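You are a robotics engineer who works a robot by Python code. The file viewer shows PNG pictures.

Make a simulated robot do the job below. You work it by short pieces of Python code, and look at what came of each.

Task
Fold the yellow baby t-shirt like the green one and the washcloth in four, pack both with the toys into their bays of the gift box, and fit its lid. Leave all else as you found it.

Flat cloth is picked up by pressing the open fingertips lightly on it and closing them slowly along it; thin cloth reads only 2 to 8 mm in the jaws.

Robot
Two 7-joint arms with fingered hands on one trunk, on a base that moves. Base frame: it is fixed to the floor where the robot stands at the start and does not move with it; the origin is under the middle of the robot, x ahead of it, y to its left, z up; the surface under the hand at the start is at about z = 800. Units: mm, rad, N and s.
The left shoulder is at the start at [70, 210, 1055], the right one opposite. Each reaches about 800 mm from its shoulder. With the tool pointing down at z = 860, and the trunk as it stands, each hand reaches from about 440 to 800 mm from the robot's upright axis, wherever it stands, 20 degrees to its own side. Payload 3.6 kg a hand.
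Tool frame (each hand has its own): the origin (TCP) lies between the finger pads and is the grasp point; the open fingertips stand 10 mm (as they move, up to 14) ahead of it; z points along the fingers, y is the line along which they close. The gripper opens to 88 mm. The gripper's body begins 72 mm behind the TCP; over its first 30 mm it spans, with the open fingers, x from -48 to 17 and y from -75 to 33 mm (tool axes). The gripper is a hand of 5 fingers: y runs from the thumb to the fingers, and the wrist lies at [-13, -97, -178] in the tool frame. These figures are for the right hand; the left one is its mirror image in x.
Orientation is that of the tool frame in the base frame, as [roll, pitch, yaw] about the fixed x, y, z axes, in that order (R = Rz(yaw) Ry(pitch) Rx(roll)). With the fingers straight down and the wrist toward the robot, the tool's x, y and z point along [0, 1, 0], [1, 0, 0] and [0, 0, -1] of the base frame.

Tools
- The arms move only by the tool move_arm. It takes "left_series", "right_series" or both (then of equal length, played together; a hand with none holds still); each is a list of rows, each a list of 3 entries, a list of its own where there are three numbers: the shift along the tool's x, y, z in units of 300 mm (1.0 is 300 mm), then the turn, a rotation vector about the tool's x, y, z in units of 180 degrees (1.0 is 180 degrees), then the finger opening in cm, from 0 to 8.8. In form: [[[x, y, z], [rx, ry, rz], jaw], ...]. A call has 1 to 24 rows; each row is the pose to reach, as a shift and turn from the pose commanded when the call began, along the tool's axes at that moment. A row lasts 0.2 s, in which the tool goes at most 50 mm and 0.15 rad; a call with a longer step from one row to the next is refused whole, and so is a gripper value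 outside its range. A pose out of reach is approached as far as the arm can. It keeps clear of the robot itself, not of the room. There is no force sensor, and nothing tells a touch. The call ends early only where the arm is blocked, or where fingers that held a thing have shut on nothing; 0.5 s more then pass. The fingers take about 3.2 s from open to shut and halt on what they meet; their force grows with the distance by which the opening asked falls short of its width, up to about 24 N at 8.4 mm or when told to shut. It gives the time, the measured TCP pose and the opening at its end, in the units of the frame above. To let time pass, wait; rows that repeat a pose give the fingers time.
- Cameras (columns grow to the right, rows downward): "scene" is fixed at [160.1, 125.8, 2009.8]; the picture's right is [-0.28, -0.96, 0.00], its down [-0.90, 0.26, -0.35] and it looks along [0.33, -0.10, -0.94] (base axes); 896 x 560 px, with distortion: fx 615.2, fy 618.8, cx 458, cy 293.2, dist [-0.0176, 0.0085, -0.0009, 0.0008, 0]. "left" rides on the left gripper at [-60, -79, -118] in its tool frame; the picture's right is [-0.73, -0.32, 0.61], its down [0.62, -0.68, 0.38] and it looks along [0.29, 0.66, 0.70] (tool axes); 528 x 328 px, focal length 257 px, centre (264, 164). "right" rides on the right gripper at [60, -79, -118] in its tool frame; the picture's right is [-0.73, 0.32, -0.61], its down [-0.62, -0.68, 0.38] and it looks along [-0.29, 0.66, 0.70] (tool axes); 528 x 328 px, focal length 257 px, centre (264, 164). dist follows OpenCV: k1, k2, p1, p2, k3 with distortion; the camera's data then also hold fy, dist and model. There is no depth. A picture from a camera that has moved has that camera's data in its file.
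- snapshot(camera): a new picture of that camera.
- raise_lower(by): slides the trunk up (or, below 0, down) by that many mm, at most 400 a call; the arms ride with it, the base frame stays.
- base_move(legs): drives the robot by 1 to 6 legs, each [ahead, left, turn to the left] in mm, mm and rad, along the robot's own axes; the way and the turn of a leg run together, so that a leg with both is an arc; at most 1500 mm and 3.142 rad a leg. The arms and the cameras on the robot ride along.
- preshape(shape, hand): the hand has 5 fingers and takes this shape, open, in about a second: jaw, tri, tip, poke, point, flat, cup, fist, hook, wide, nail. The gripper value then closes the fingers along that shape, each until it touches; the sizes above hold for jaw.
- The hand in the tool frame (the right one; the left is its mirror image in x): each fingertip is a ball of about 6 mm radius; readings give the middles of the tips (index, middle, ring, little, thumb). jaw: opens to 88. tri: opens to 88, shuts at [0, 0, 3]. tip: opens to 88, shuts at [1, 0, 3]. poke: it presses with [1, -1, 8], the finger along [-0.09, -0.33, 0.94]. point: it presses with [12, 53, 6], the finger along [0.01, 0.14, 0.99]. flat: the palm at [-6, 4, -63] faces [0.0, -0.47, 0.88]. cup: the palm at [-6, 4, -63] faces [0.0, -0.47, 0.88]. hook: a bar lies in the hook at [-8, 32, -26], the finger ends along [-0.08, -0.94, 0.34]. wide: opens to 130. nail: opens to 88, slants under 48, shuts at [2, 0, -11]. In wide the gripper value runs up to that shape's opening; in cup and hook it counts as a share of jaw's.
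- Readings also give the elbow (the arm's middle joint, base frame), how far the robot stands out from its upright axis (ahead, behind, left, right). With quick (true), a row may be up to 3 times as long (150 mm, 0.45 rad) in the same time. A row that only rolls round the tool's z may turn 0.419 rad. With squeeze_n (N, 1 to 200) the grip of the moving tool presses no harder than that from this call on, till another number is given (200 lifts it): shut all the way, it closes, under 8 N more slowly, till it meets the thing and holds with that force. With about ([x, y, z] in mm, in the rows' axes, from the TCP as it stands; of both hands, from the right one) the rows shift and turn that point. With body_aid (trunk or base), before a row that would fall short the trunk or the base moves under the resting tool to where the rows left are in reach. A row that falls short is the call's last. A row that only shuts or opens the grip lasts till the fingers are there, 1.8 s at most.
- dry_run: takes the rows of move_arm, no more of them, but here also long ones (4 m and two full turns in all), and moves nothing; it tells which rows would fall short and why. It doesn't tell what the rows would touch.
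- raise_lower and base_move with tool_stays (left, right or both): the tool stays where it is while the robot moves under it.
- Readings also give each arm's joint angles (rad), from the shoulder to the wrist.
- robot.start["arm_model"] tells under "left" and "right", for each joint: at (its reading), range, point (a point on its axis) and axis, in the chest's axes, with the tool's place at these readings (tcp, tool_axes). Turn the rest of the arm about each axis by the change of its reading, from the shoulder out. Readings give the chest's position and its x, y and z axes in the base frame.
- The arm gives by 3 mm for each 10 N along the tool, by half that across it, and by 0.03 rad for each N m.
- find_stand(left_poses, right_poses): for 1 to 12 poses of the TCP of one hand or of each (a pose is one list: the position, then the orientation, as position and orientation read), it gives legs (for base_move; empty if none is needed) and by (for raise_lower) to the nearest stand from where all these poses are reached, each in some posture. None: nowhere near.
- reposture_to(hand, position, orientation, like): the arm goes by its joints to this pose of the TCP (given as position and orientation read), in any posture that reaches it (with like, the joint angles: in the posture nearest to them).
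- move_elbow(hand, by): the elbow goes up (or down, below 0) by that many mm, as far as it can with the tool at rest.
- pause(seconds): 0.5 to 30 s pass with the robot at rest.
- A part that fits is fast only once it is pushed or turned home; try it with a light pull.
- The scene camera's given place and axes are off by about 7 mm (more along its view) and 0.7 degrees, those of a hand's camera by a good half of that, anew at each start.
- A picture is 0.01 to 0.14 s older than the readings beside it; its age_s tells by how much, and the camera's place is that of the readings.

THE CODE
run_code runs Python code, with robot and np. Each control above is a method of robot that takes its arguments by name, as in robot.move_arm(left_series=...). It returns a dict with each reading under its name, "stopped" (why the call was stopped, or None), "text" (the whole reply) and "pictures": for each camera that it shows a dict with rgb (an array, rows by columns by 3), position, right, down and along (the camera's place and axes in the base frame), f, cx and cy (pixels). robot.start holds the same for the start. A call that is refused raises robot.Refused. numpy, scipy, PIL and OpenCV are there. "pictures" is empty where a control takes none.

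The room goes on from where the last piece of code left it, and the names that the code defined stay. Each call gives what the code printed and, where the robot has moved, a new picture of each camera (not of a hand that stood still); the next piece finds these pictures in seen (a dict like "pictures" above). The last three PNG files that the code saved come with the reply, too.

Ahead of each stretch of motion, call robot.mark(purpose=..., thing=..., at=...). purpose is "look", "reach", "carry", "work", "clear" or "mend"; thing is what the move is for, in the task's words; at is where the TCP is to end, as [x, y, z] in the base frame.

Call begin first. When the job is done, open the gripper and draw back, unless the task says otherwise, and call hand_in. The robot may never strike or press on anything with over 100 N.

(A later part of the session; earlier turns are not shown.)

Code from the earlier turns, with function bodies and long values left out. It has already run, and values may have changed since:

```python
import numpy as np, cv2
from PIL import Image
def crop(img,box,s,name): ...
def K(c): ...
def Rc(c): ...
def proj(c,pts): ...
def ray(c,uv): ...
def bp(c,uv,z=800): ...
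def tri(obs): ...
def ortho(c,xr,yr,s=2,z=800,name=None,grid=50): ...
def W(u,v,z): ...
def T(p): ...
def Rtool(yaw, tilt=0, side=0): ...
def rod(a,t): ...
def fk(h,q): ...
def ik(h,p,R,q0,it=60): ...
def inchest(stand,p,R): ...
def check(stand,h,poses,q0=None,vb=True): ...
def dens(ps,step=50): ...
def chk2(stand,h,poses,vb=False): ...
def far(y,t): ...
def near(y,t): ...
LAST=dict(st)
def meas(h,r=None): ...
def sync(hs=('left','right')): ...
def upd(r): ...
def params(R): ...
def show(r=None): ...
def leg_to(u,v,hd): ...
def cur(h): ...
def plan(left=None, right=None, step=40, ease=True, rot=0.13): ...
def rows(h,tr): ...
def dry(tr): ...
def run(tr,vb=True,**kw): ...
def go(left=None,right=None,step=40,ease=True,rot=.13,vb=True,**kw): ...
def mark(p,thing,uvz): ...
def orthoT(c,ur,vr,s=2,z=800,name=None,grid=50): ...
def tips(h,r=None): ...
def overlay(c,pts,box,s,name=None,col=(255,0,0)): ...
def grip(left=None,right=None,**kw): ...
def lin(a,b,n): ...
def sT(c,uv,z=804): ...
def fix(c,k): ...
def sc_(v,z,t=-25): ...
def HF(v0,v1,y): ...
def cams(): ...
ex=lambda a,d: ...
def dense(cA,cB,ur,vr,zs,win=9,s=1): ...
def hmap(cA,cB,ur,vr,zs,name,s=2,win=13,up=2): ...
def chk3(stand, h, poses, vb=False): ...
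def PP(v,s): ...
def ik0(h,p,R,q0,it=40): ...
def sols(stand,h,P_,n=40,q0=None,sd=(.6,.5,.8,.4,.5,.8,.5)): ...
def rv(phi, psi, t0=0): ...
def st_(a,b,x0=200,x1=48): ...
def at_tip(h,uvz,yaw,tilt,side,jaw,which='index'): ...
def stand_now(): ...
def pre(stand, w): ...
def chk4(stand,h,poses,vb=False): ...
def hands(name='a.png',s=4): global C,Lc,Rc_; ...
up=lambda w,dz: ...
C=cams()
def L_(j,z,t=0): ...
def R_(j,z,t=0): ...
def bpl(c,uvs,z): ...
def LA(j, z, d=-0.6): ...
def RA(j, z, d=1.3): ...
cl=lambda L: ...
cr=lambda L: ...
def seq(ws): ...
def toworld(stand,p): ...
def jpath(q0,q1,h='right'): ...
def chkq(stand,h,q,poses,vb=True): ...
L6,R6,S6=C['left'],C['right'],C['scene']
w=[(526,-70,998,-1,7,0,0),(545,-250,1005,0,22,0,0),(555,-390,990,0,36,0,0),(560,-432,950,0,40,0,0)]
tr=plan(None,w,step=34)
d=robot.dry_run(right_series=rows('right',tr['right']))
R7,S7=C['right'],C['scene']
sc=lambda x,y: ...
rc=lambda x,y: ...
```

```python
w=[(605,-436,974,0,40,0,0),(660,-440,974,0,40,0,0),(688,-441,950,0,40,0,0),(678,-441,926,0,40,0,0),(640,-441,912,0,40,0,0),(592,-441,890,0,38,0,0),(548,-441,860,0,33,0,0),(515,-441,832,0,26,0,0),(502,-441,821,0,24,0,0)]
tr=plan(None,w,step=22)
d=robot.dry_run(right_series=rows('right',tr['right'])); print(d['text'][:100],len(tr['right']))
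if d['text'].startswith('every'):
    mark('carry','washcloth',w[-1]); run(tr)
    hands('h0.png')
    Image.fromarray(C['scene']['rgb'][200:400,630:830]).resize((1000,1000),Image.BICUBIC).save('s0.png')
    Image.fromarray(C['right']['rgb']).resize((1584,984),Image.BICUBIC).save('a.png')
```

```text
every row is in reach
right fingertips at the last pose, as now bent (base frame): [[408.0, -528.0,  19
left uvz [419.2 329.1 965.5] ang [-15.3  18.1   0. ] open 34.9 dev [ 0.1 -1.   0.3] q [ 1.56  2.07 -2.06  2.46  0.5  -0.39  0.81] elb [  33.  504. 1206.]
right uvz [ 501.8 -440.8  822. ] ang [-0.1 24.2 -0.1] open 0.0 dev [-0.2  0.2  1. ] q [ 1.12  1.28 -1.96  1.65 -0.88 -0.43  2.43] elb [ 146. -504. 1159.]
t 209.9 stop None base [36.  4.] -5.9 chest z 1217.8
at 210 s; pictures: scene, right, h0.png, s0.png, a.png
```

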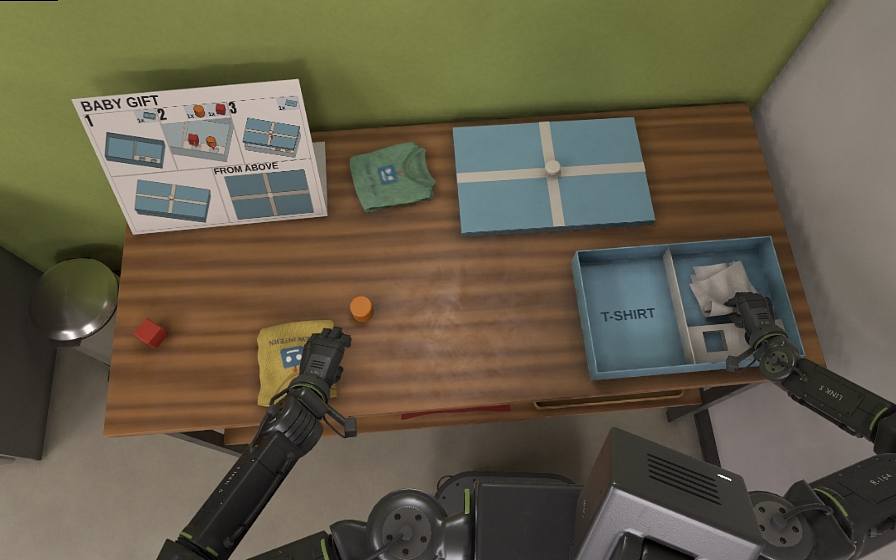

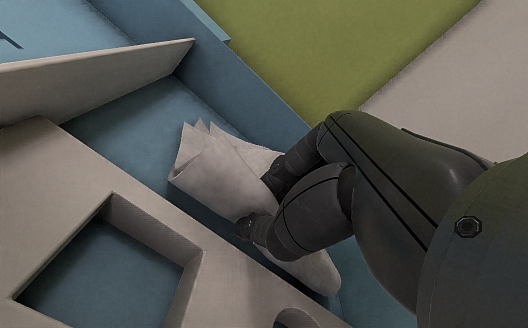

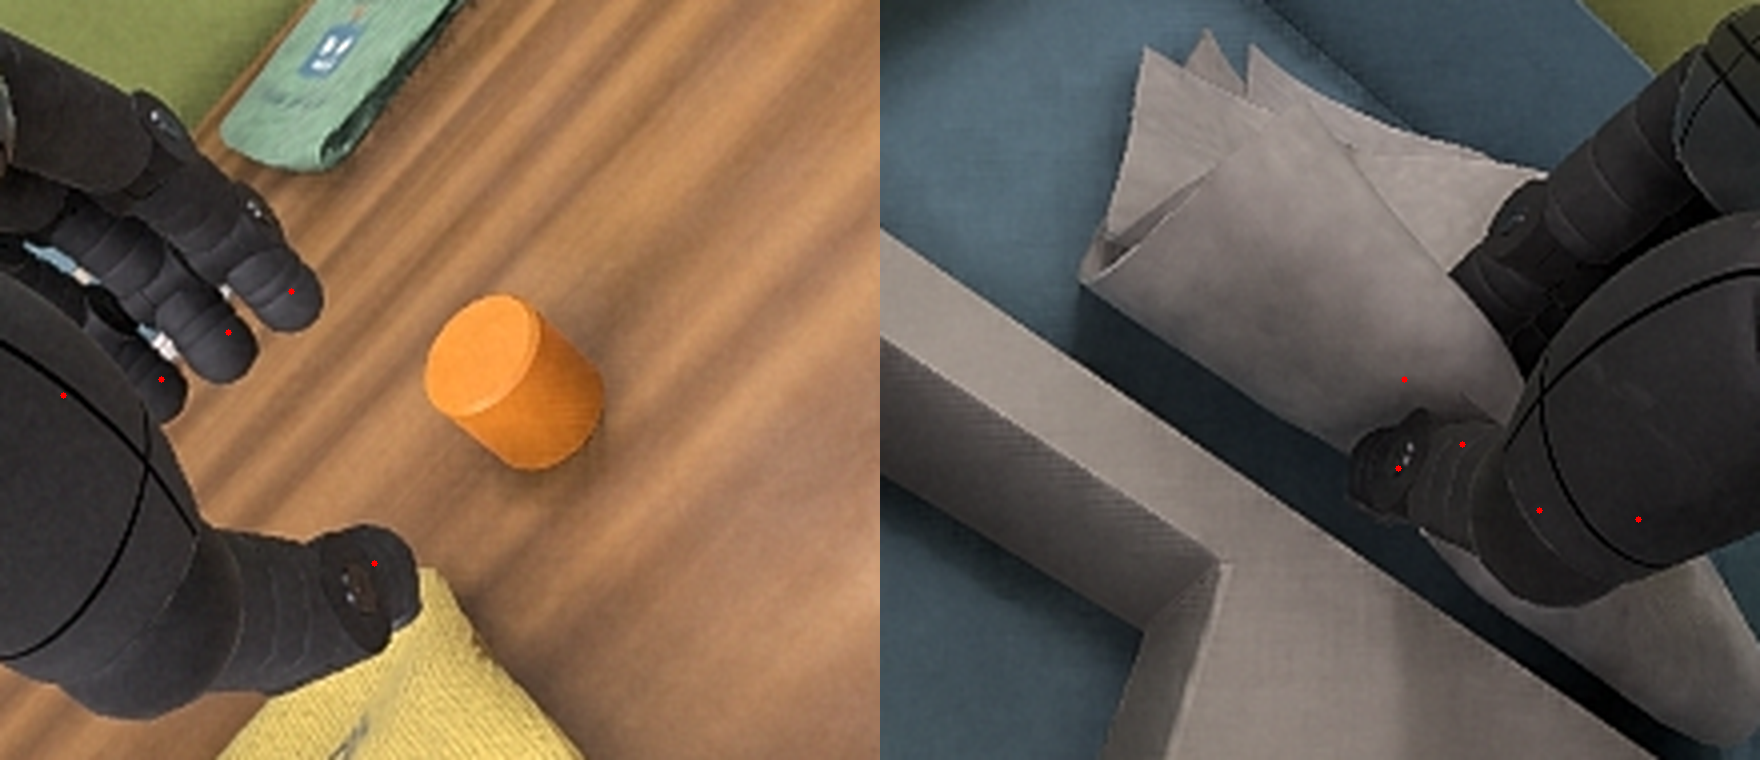

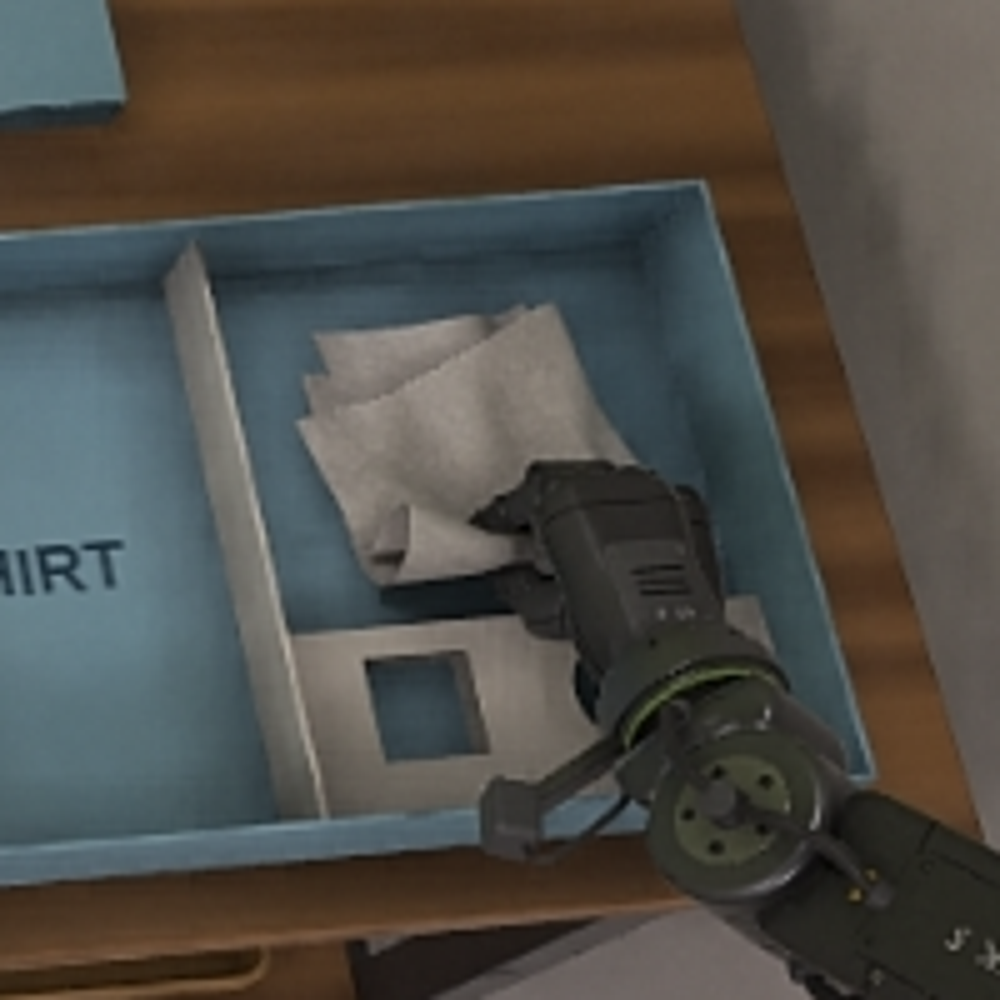

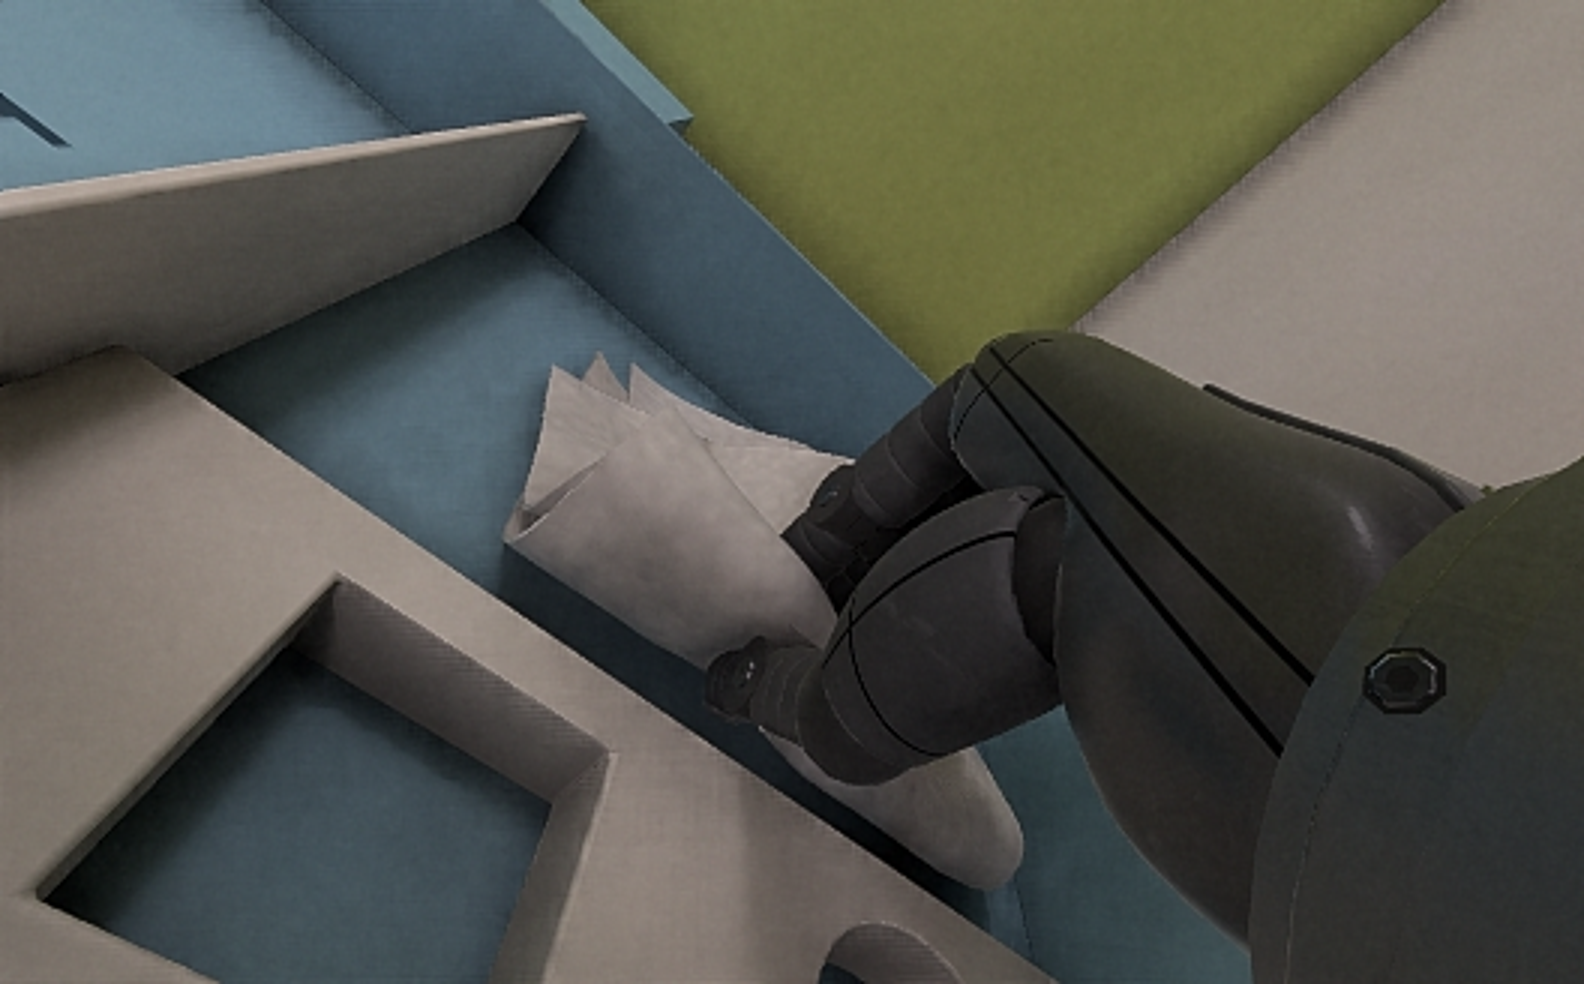

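```python
R8,S8=C['right'],C['scene']
print(T(R8['position']).round())
def vert(c,pb,pt,zb):
    b=T(bp(c,pb,zb)); best=min(((np.linalg.norm(T(bp(c,pt,z))[:2]-b[:2]),z) for z in np.arange(zb,zb+80,.25)))
    return b.round(1),np.round(best,1)
for zb in (802,804):
    print(vert(R8,rc(292,647),rc(337,574),zb),vert(R8,rc(553,803),rc(612,752),zb),vert(R8,rc(517,222),rc(586,118),zb))
for z in (822,825):
    print(z,[T(bp(R8,rc(*x),z)).round(1)[:2] for x in ((337,574),(612,752),(36,893),(123,346),(1060,984))])
print('corners',[T(bp(R8,rc(*x),807)).round()[:2] for x in ((553,364),(599,351),(632,362),(504,541),(990,888))])
print('scene',[T(bp(S8,sc(*x),807)).round()[:2] for x in ((297,423),(305,377),(313,335),(555,305),(378,585))])
p,e=tri([(R8,rc(665,408)),(S8,sc(410,505))]);print('pleat top',T(p).round(),e)
orthoT(R8,(390,650),(-550,-320),4,824,'a.png',grid=20)
```

```text
[ 381. -381.  896.]
(array([ 458.7, -376.4,  802. ]), array([  1.4, 817. ])) (array([ 459.6, -418.4,  802. ]), array([2.000e-01, 8.168e+02])) (array([ 637.4, -337.6,  802. ]), array([  1.9, 841.8]))
(array([ 457. , -376.5,  804. ]), array([  1.3, 818.8])) (array([ 457.9, -417.6,  804. ]), array([2.000e-01, 8.182e+02])) (array([ 632. , -338.6,  804. ]), array([  1.8, 843. ]))
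822 [array([ 453.7, -375.4]), array([ 454.4, -415.7]), array([ 414., -376.]), array([ 464.5, -341. ]), array([ 467.8, -517.3])]
825 [array([ 450.8, -375.6]), array([ 451.4, -414.3]), array([ 412.6, -376.2]), array([ 461.1, -342.6]), array([ 464.3, -511.8])]
corners [array([ 564., -376.]), array([ 589., -382.]), array([ 599., -392.]), array([ 496., -391.]), array([ 498., -525.])]
scene [array([ 551., -372.]), array([ 571., -380.]), array([ 590., -387.]), array([ 594., -493.]), array([ 478., -390.])]
pleat top [ 499. -395.  845.] [0.978253408344601, 0.9782534083448559]
at 210 s; pictures: a.png
```

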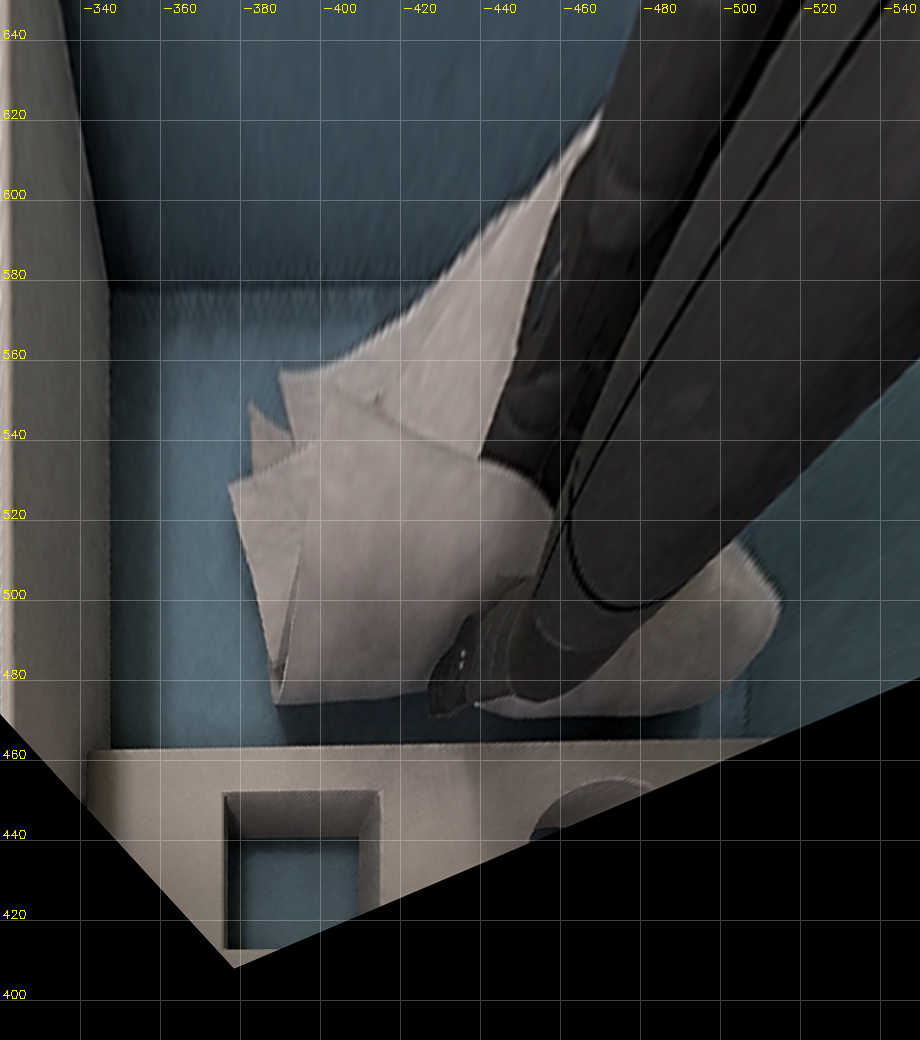

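```python
trR=[(501,-441,822,0,24,0,.6),(500,-441,823,0,23,0,1.2),(499,-441,825,0,20,0,1.8),(498,-441,827,0,14,0,2.3),(495,-441,830,0,7,0,2.4),(488,-440,833,0,0,0,2.4),(477,-438,834,0,-6,0,2.4),(466,-436,836,0,-8,0,2.4),(461,-434,848,0,-8,0,2.5),(470,-428,870,0,-4,0,2.6),(485,-420,885,0,0,0,2.7),(492,-416,888,0,0,0,2.7)]
tr={'right':seq(trR)}
d=robot.dry_run(right_series=rows('right',tr['right'])); print(d['text'][:100],len(tr['right']))
if d['text'].startswith('every'):
    mark('clear','washcloth',trR[-1]); run(tr)
    hands('h0.png')
    Image.fromarray(C['scene']['rgb'][200:400,630:830]).resize((1000,1000),Image.BICUBIC).save('s0.png')
    Image.fromarray(C['right']['rgb']).resize((1584,984),Image.BICUBIC).save('a.png')
```

```text
every row is in reach
right fingertips at the last pose, as now bent (base frame): [[402.0, -502.0,  12
left uvz [419.  328.9 965.7] ang [-15.3  18.1   0. ] open 34.9 dev [-0.1 -1.1  0.5] q [ 1.55  2.07 -2.05  2.46  0.51 -0.39  0.8 ] elb [  33.  504. 1205.]
right uvz [ 491.8 -415.6  888.5] ang [-0.  -0.   0.1] open 27.0 dev [-0.2  0.4  0.5] q [ 1.75  1.3  -2.27  1.83  0.93 -0.51  0.84] elb [ 154. -507. 1215.]
t 212.8 stop None base [36.  4.] -5.9 chest z 1215.3
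at 213 s; pictures: scene, right, h0.png, s0.png, a.png
```

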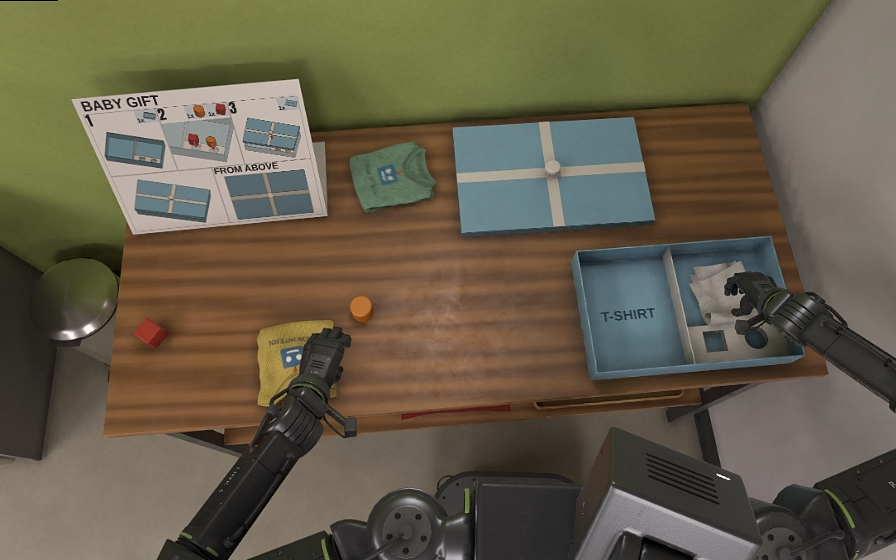

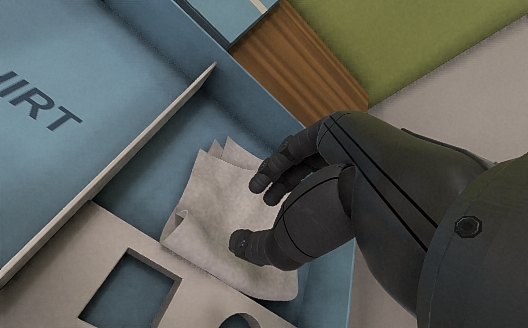

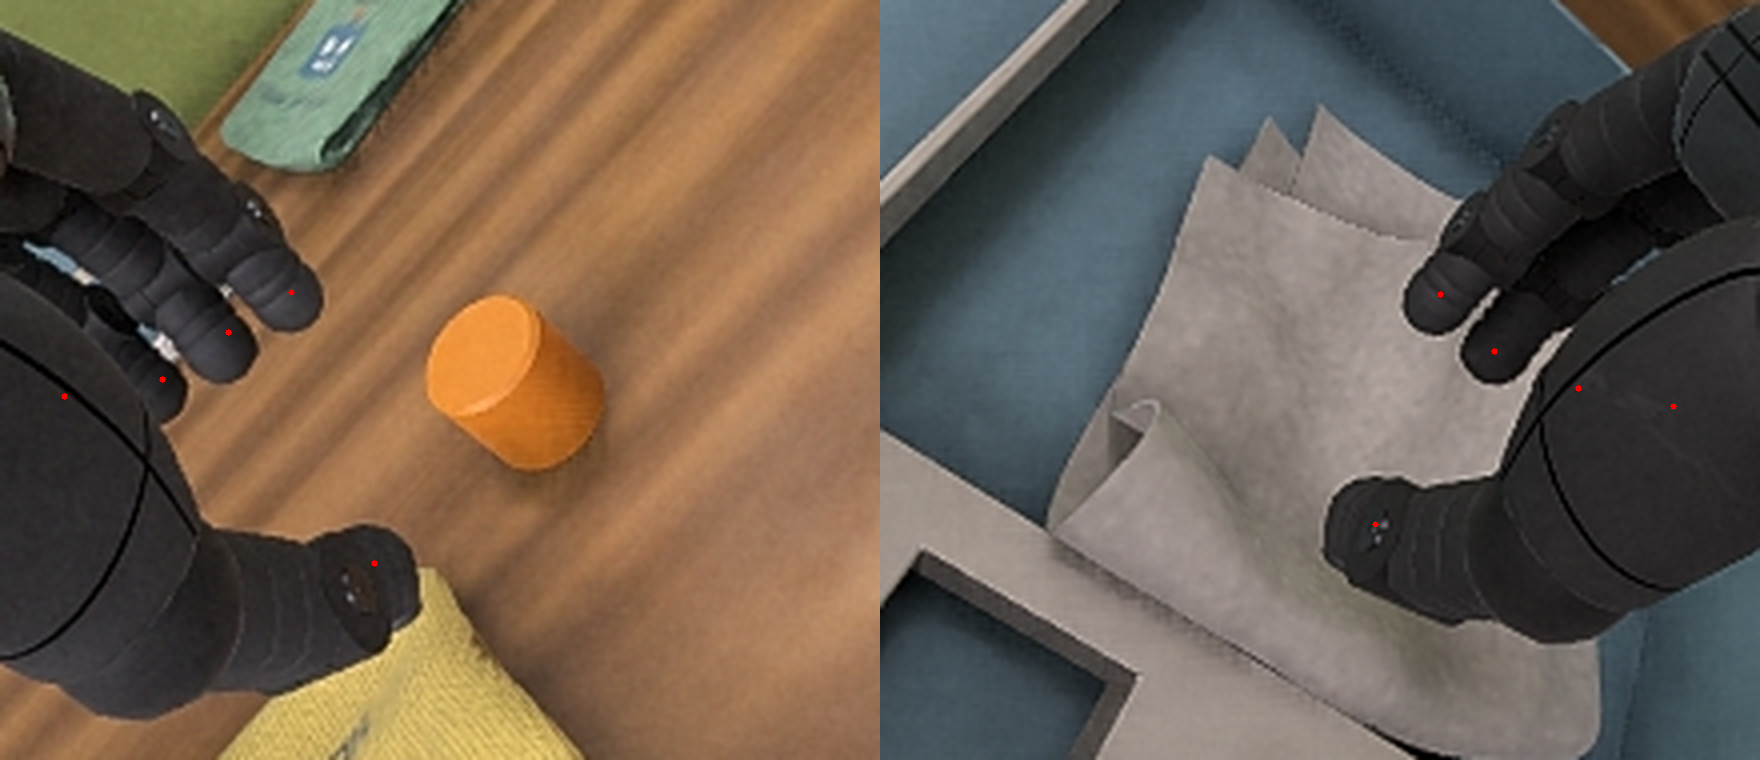

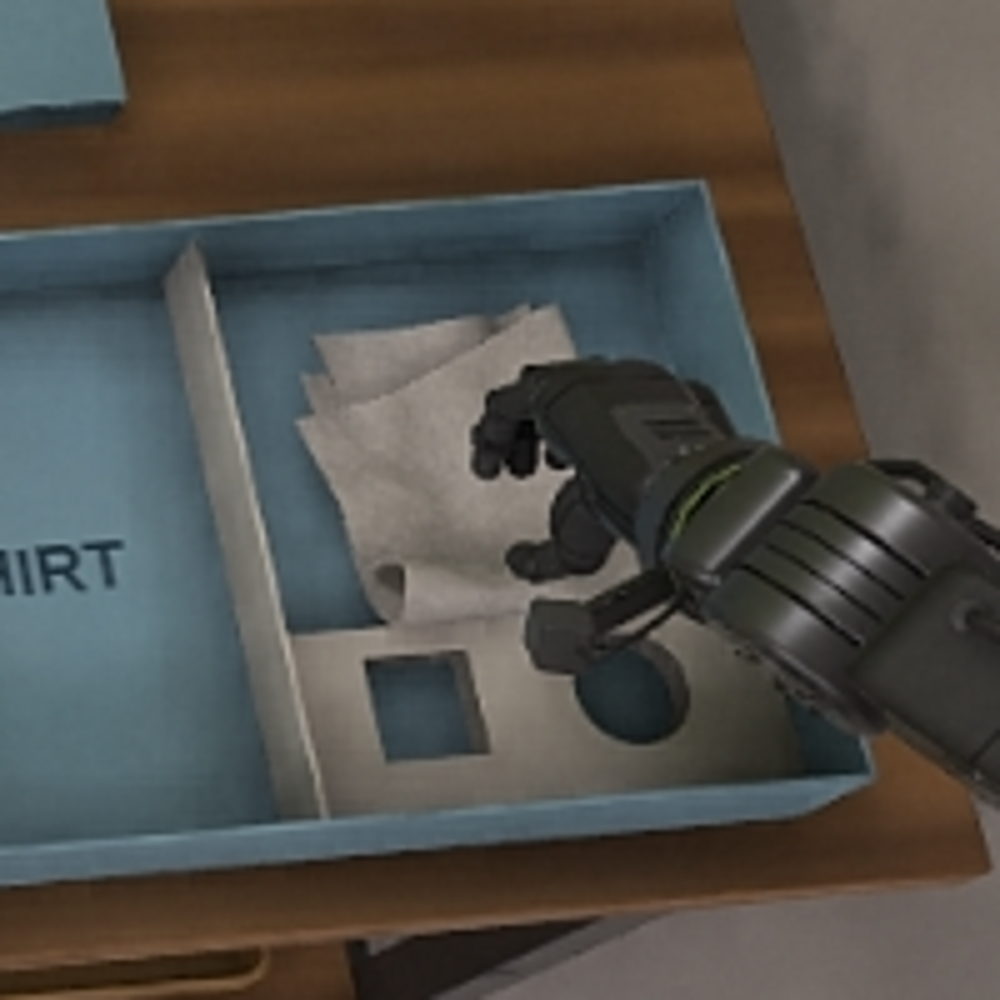

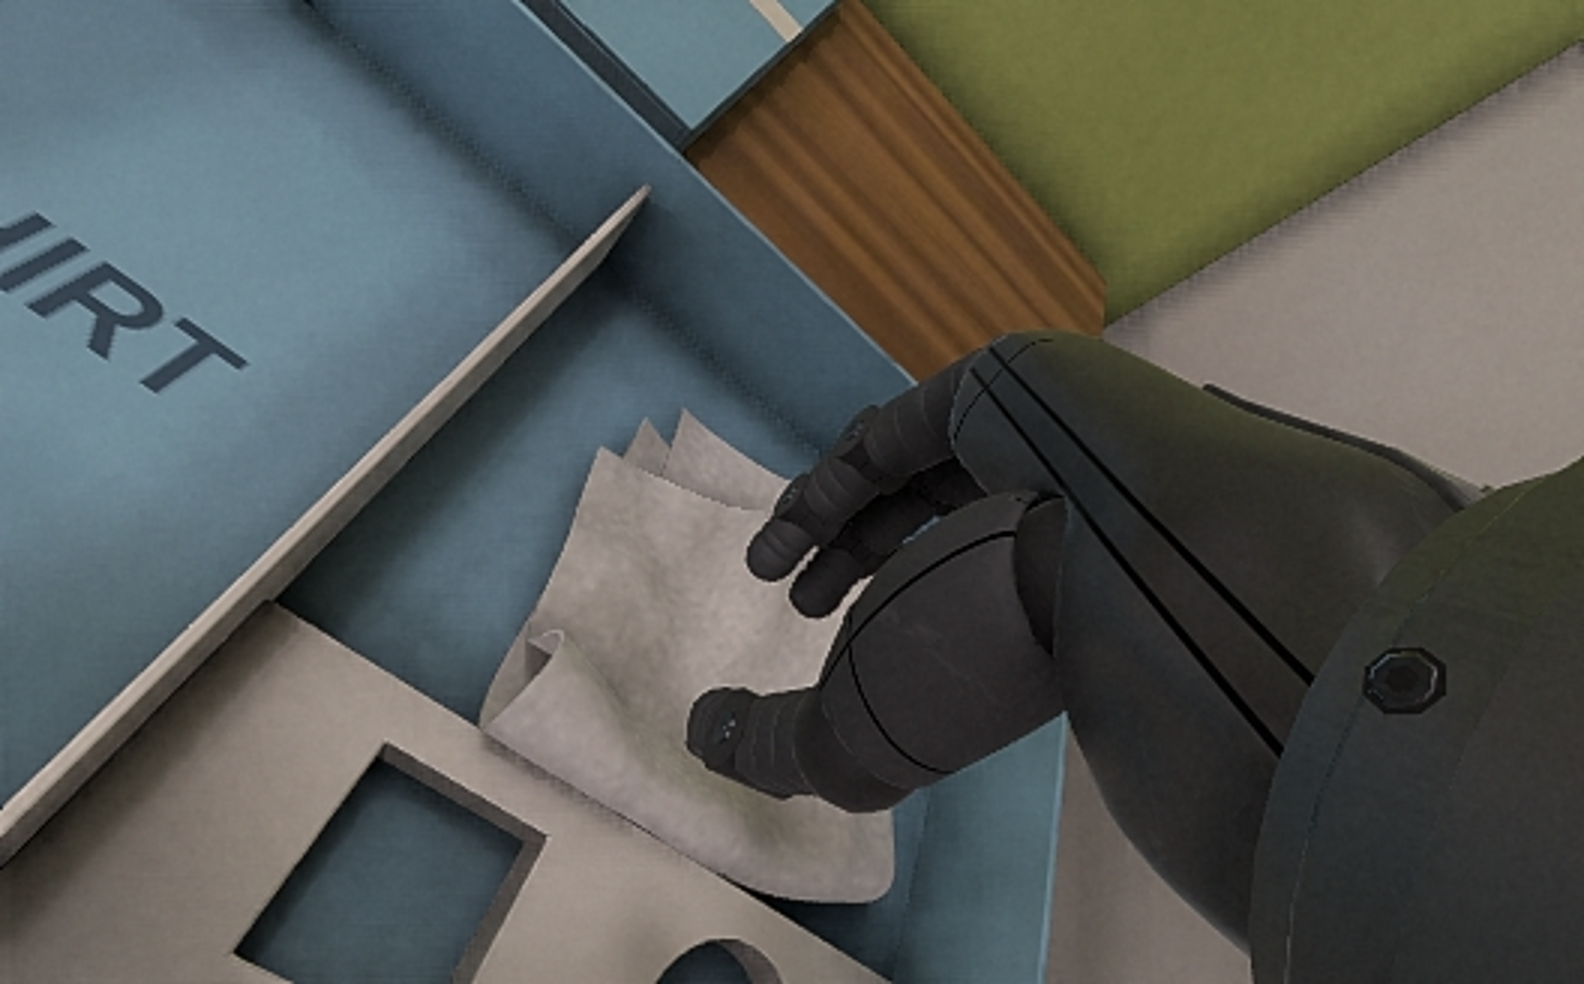

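```python
R9,S9=C['right'],C['scene']
for n,a,b in (('A',(553,364),(602,447)),('B',(599,351),(644,418)),('C',(632,362),(684,407)),('div',(586,118),(650,186)),('sq',(337,574),(386,742)),('sq2',(612,752),(548,834)),('sq3',(36,893),(233,953)),('tray',(123,346),(270,600))):
    p,e=tri([(R8,rc(*a)),(R9,rc(*b))]); print(n,T(p).round(1),np.round(e,1))
tp=lambda u,v,z,j=3.2,t=-12: at_tip('right',(u,v,z),0,t,0,j,'index')
w=[tp(524,-400,850,3.0,-7),tp(530,-397,826),tp(535,-397,817.5)]
tr=plan(None,w,step=20)['right']
tr=np.vstack([tr,[tp(539+4*k,-397-.5*k,z) for k,z in enumerate((816.5,815.8,815.2,814.8,814.5))]])
mark('mend','washcloth',tr[-1]); run({'right':tr})
hands('h0.png')
Image.fromarray(C['scene']['rgb'][200:400,630:830]).resize((1000,1000),Image.BICUBIC).save('s0.png')
print(T(tips('right')).round(1) if tips('right').ndim==1 else [T(x).round(1) for x in tips('right')])
```

```text
A [ 564.4 -376.4  806.8] [0.5 0.5]
B [ 582.8 -382.2  809.6] [0.2 0.2]
C [ 602.3 -391.8  805.5] [0. 0.]
div [ 633.  -336.2  842.7] [0.4 0.4]
sq [ 457.2 -375.5  818.6] [0.4 0.4]
sq2 [ 458.6 -418.   817.7] [0.2 0.2]
sq3 [ 415.1 -376.   819.4] [0.1 0.1]
tray [ 469.1 -338.9  817.9] [0.1 0.1]
left uvz [419.  329.1 965.5] ang [-15.3  18.1   0. ] open 34.9 dev [-0.1 -0.9  0.3] q [ 1.55  2.07 -2.05  2.46  0.49 -0.39  0.81] elb [  33.  504. 1207.]
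right uvz [ 534.3 -404.   823.1] ang [ -0.  -11.9   0. ] open 32.2 dev [ 0.1 -0.   1.1] q [ 1.49  0.99 -2.12  1.44  1.33 -0.55  0.55] elb [ 241. -469. 1186.]
t 215.4 stop None base [36.  4.] -5.9 chest z 1217.3
[array([ 555.8, -399.3,  815.9]), array([ 554.9, -412.5,  815. ]), array([ 556.2, -427.3,  818.6]), array([ 559.9, -438.9,  827.7]), array([ 512.4, -405. ,  825.5])]
at 215 s; pictures: scene, right, h0.png, s0.png
```

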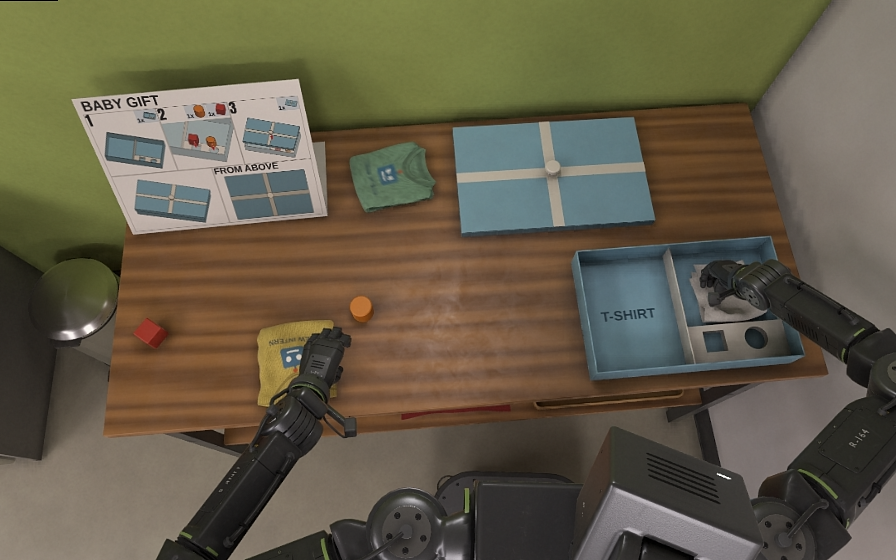

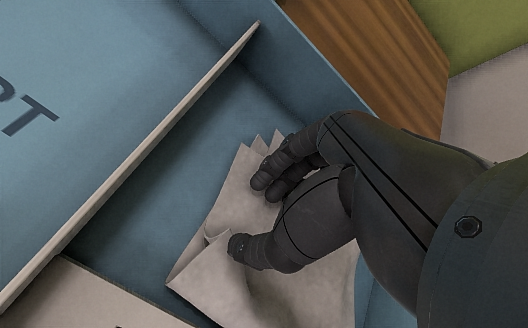

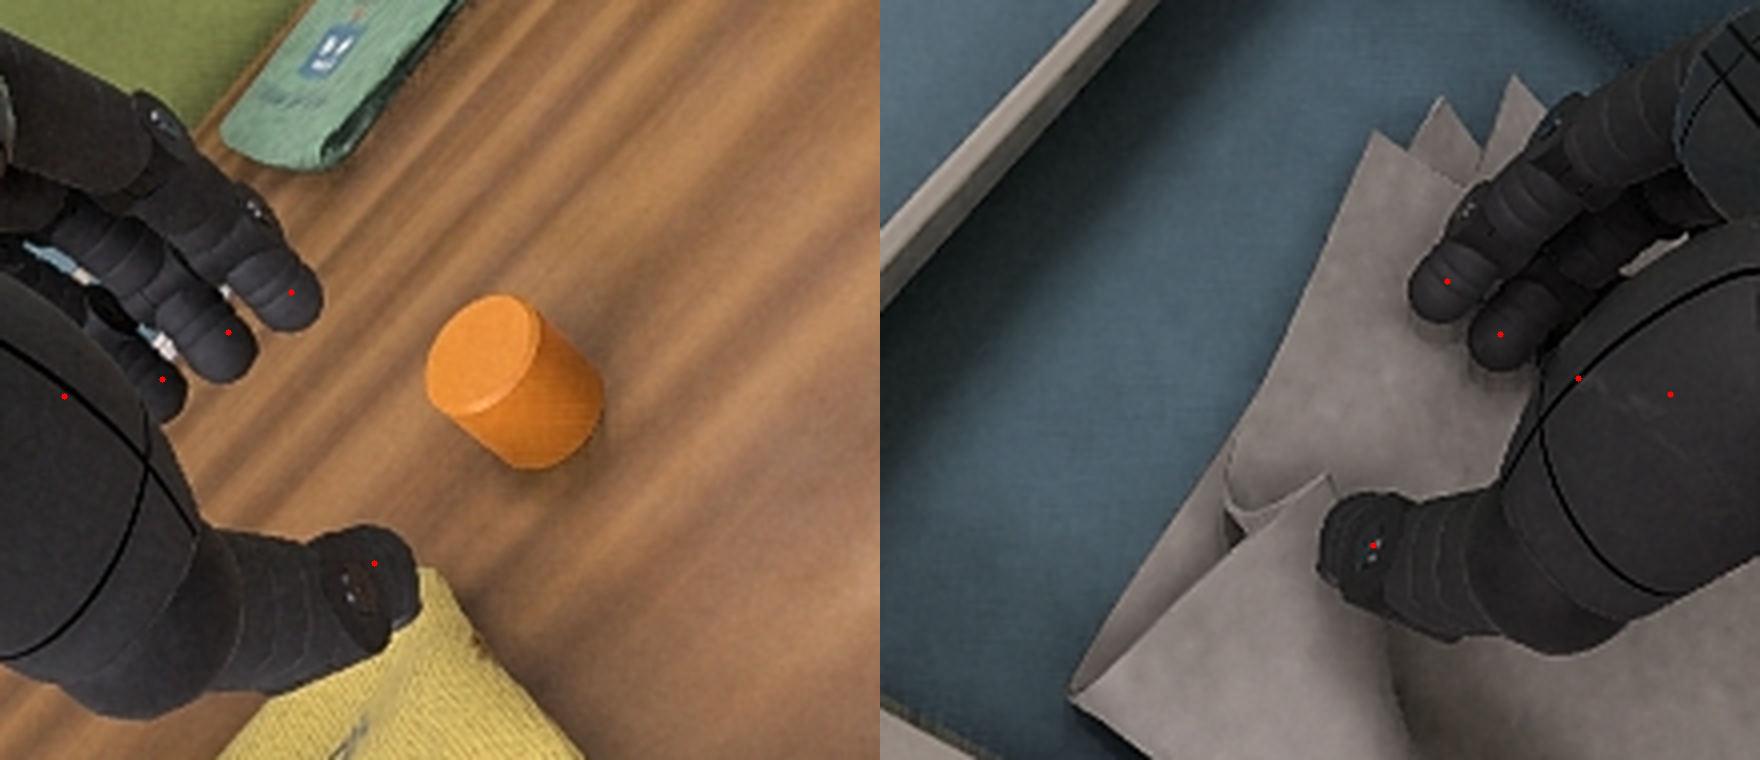

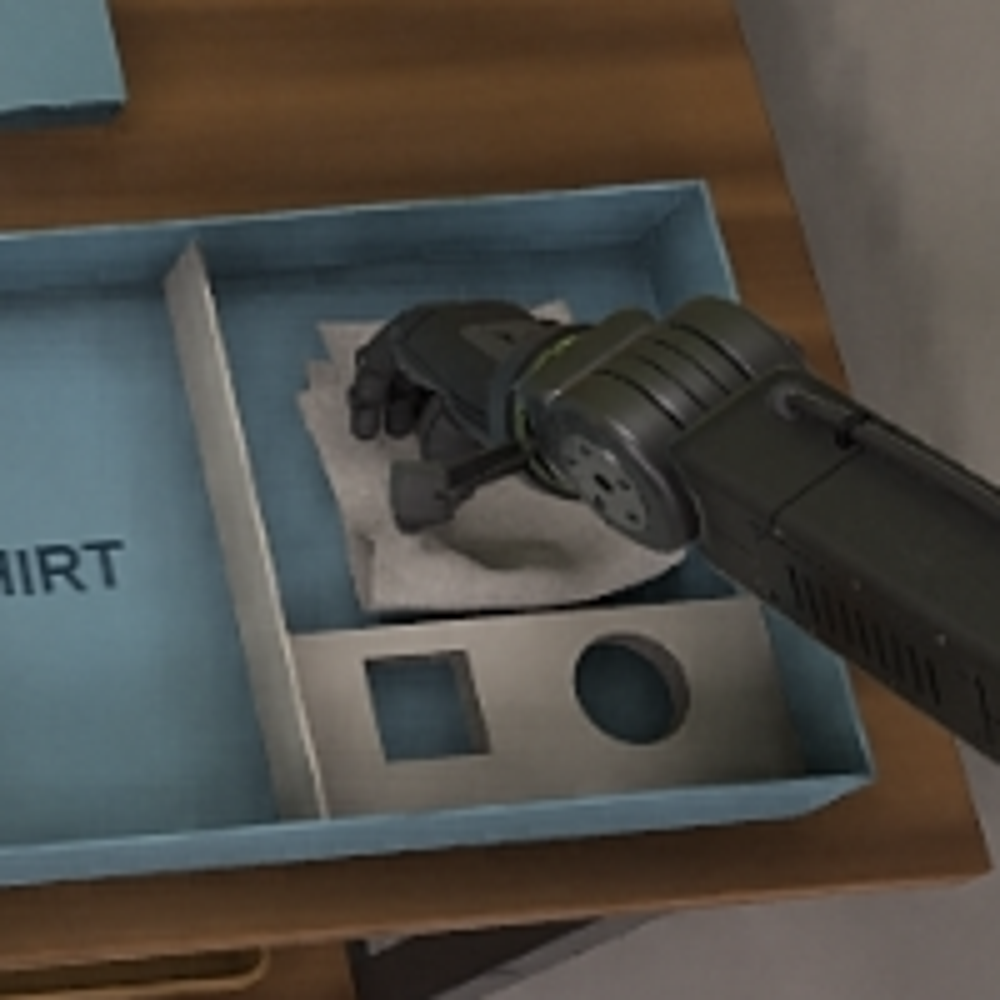

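```python
R10=C['right']
hz=lambda x,y:((x-880)/4+118-.5,y/4+110-.5)
for n,a,z in (('A',(1374,128),807),('B',(1441,96),809),('C',(1514,74),805.5),('fold',(1070,695),812),('crest',(1328,475),824),('valley',(1228,500),811)):
    print(n,T(bp(R10,hz(*a),z)).round(1))
orthoT(R10,(450,650),(-550,-330),4,808,'a.png',grid=20)
```

```text
A [ 574.4 -376.6  807. ]
B [ 587.4 -382.9  809. ]
C [ 605.6 -393.6  805.5]
fold [ 479.5 -384.   812. ]
crest [ 516.9 -394.4  824. ]
valley [ 509.4 -388.3  811. ]
at 215 s; pictures: a.png
```

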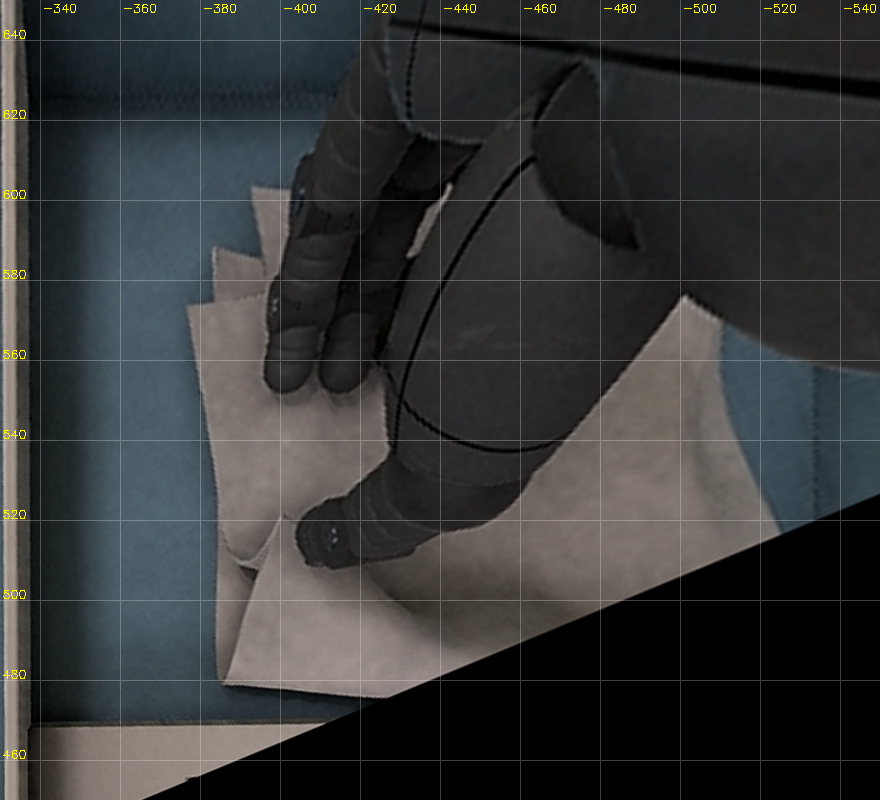

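```python
ti=lambda u,v,z,j,t: at_tip('right',(u,v,z),0,t,0,j,'index')
tt=lambda u,v,z,j,t: at_tip('right',(u,v,z),0,t,0,j,'thumb')
L_=[ti(555,-399,815,3.7,-14),ti(555,-399,815,4.25,-14),ti(555,-399,815,4.8,-13),ti(555,-399,815,5.3,-10),ti(555,-399,814.5,5.35,-5),ti(555,-399,813,5.35,-1),ti(555,-399,812,5.35,0.3)]
u0=555-65.5
L_+=[tt(u0,-404,812,j,0.3) for j in (5.8,6.3,6.8,7.3,7.7,7.9)]
L_+=[tt(u0,-404,z,8.0,0.3) for z in (815,824,845)]
tr=np.array(L_)
# then on and up, clear of the box
e=tr[-1].copy()
tr=np.vstack([tr,[(e[0]-8,-398,880,0,2,0,7.6),(e[0]-25,-380,915,0,5,0,7.1),(e[0]-40,-355,940,0,8,0,6.6),(e[0]-45,-345,945,0,9,0,6.2)]])
d=robot.dry_run(right_series=rows('right',tr)); print(d['text'][:60],len(tr))
if d['text'].startswith('every'):
    mark('mend','washcloth',tr[12]); run({'right':tr})
    hands('h0.png')
    Image.fromarray(C['scene']['rgb'][200:400,630:830]).resize((1000,1000),Image.BICUBIC).save('s0.png')
    orthoT(C['right'],(450,650),(-550,-330),4,808,'a.png',grid=20)
```

```text
every row is in reach
right fingertips at the last pose, as  20
left uvz [419.2 329.  965.5] ang [-15.3  18.1   0. ] open 34.9 dev [ 0.1 -1.1  0.3] q [ 1.55  2.06 -2.05  2.46  0.49 -0.39  0.82] elb [  34.  504. 1207.]
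right uvz [ 491.2 -345.1  946. ] ang [-0.4  9.2 -0. ] open 62.6 dev [ 0.7 -0.1  1. ] q [ 1.53  1.37 -1.92  2.13  0.58 -0.74  1.15] elb [ 137. -511. 1204.]
t 220.0 stop None base [36.  4.] -5.9 chest z 1217.2
at 220 s; pictures: scene, right, h0.png, s0.png, a.png
```

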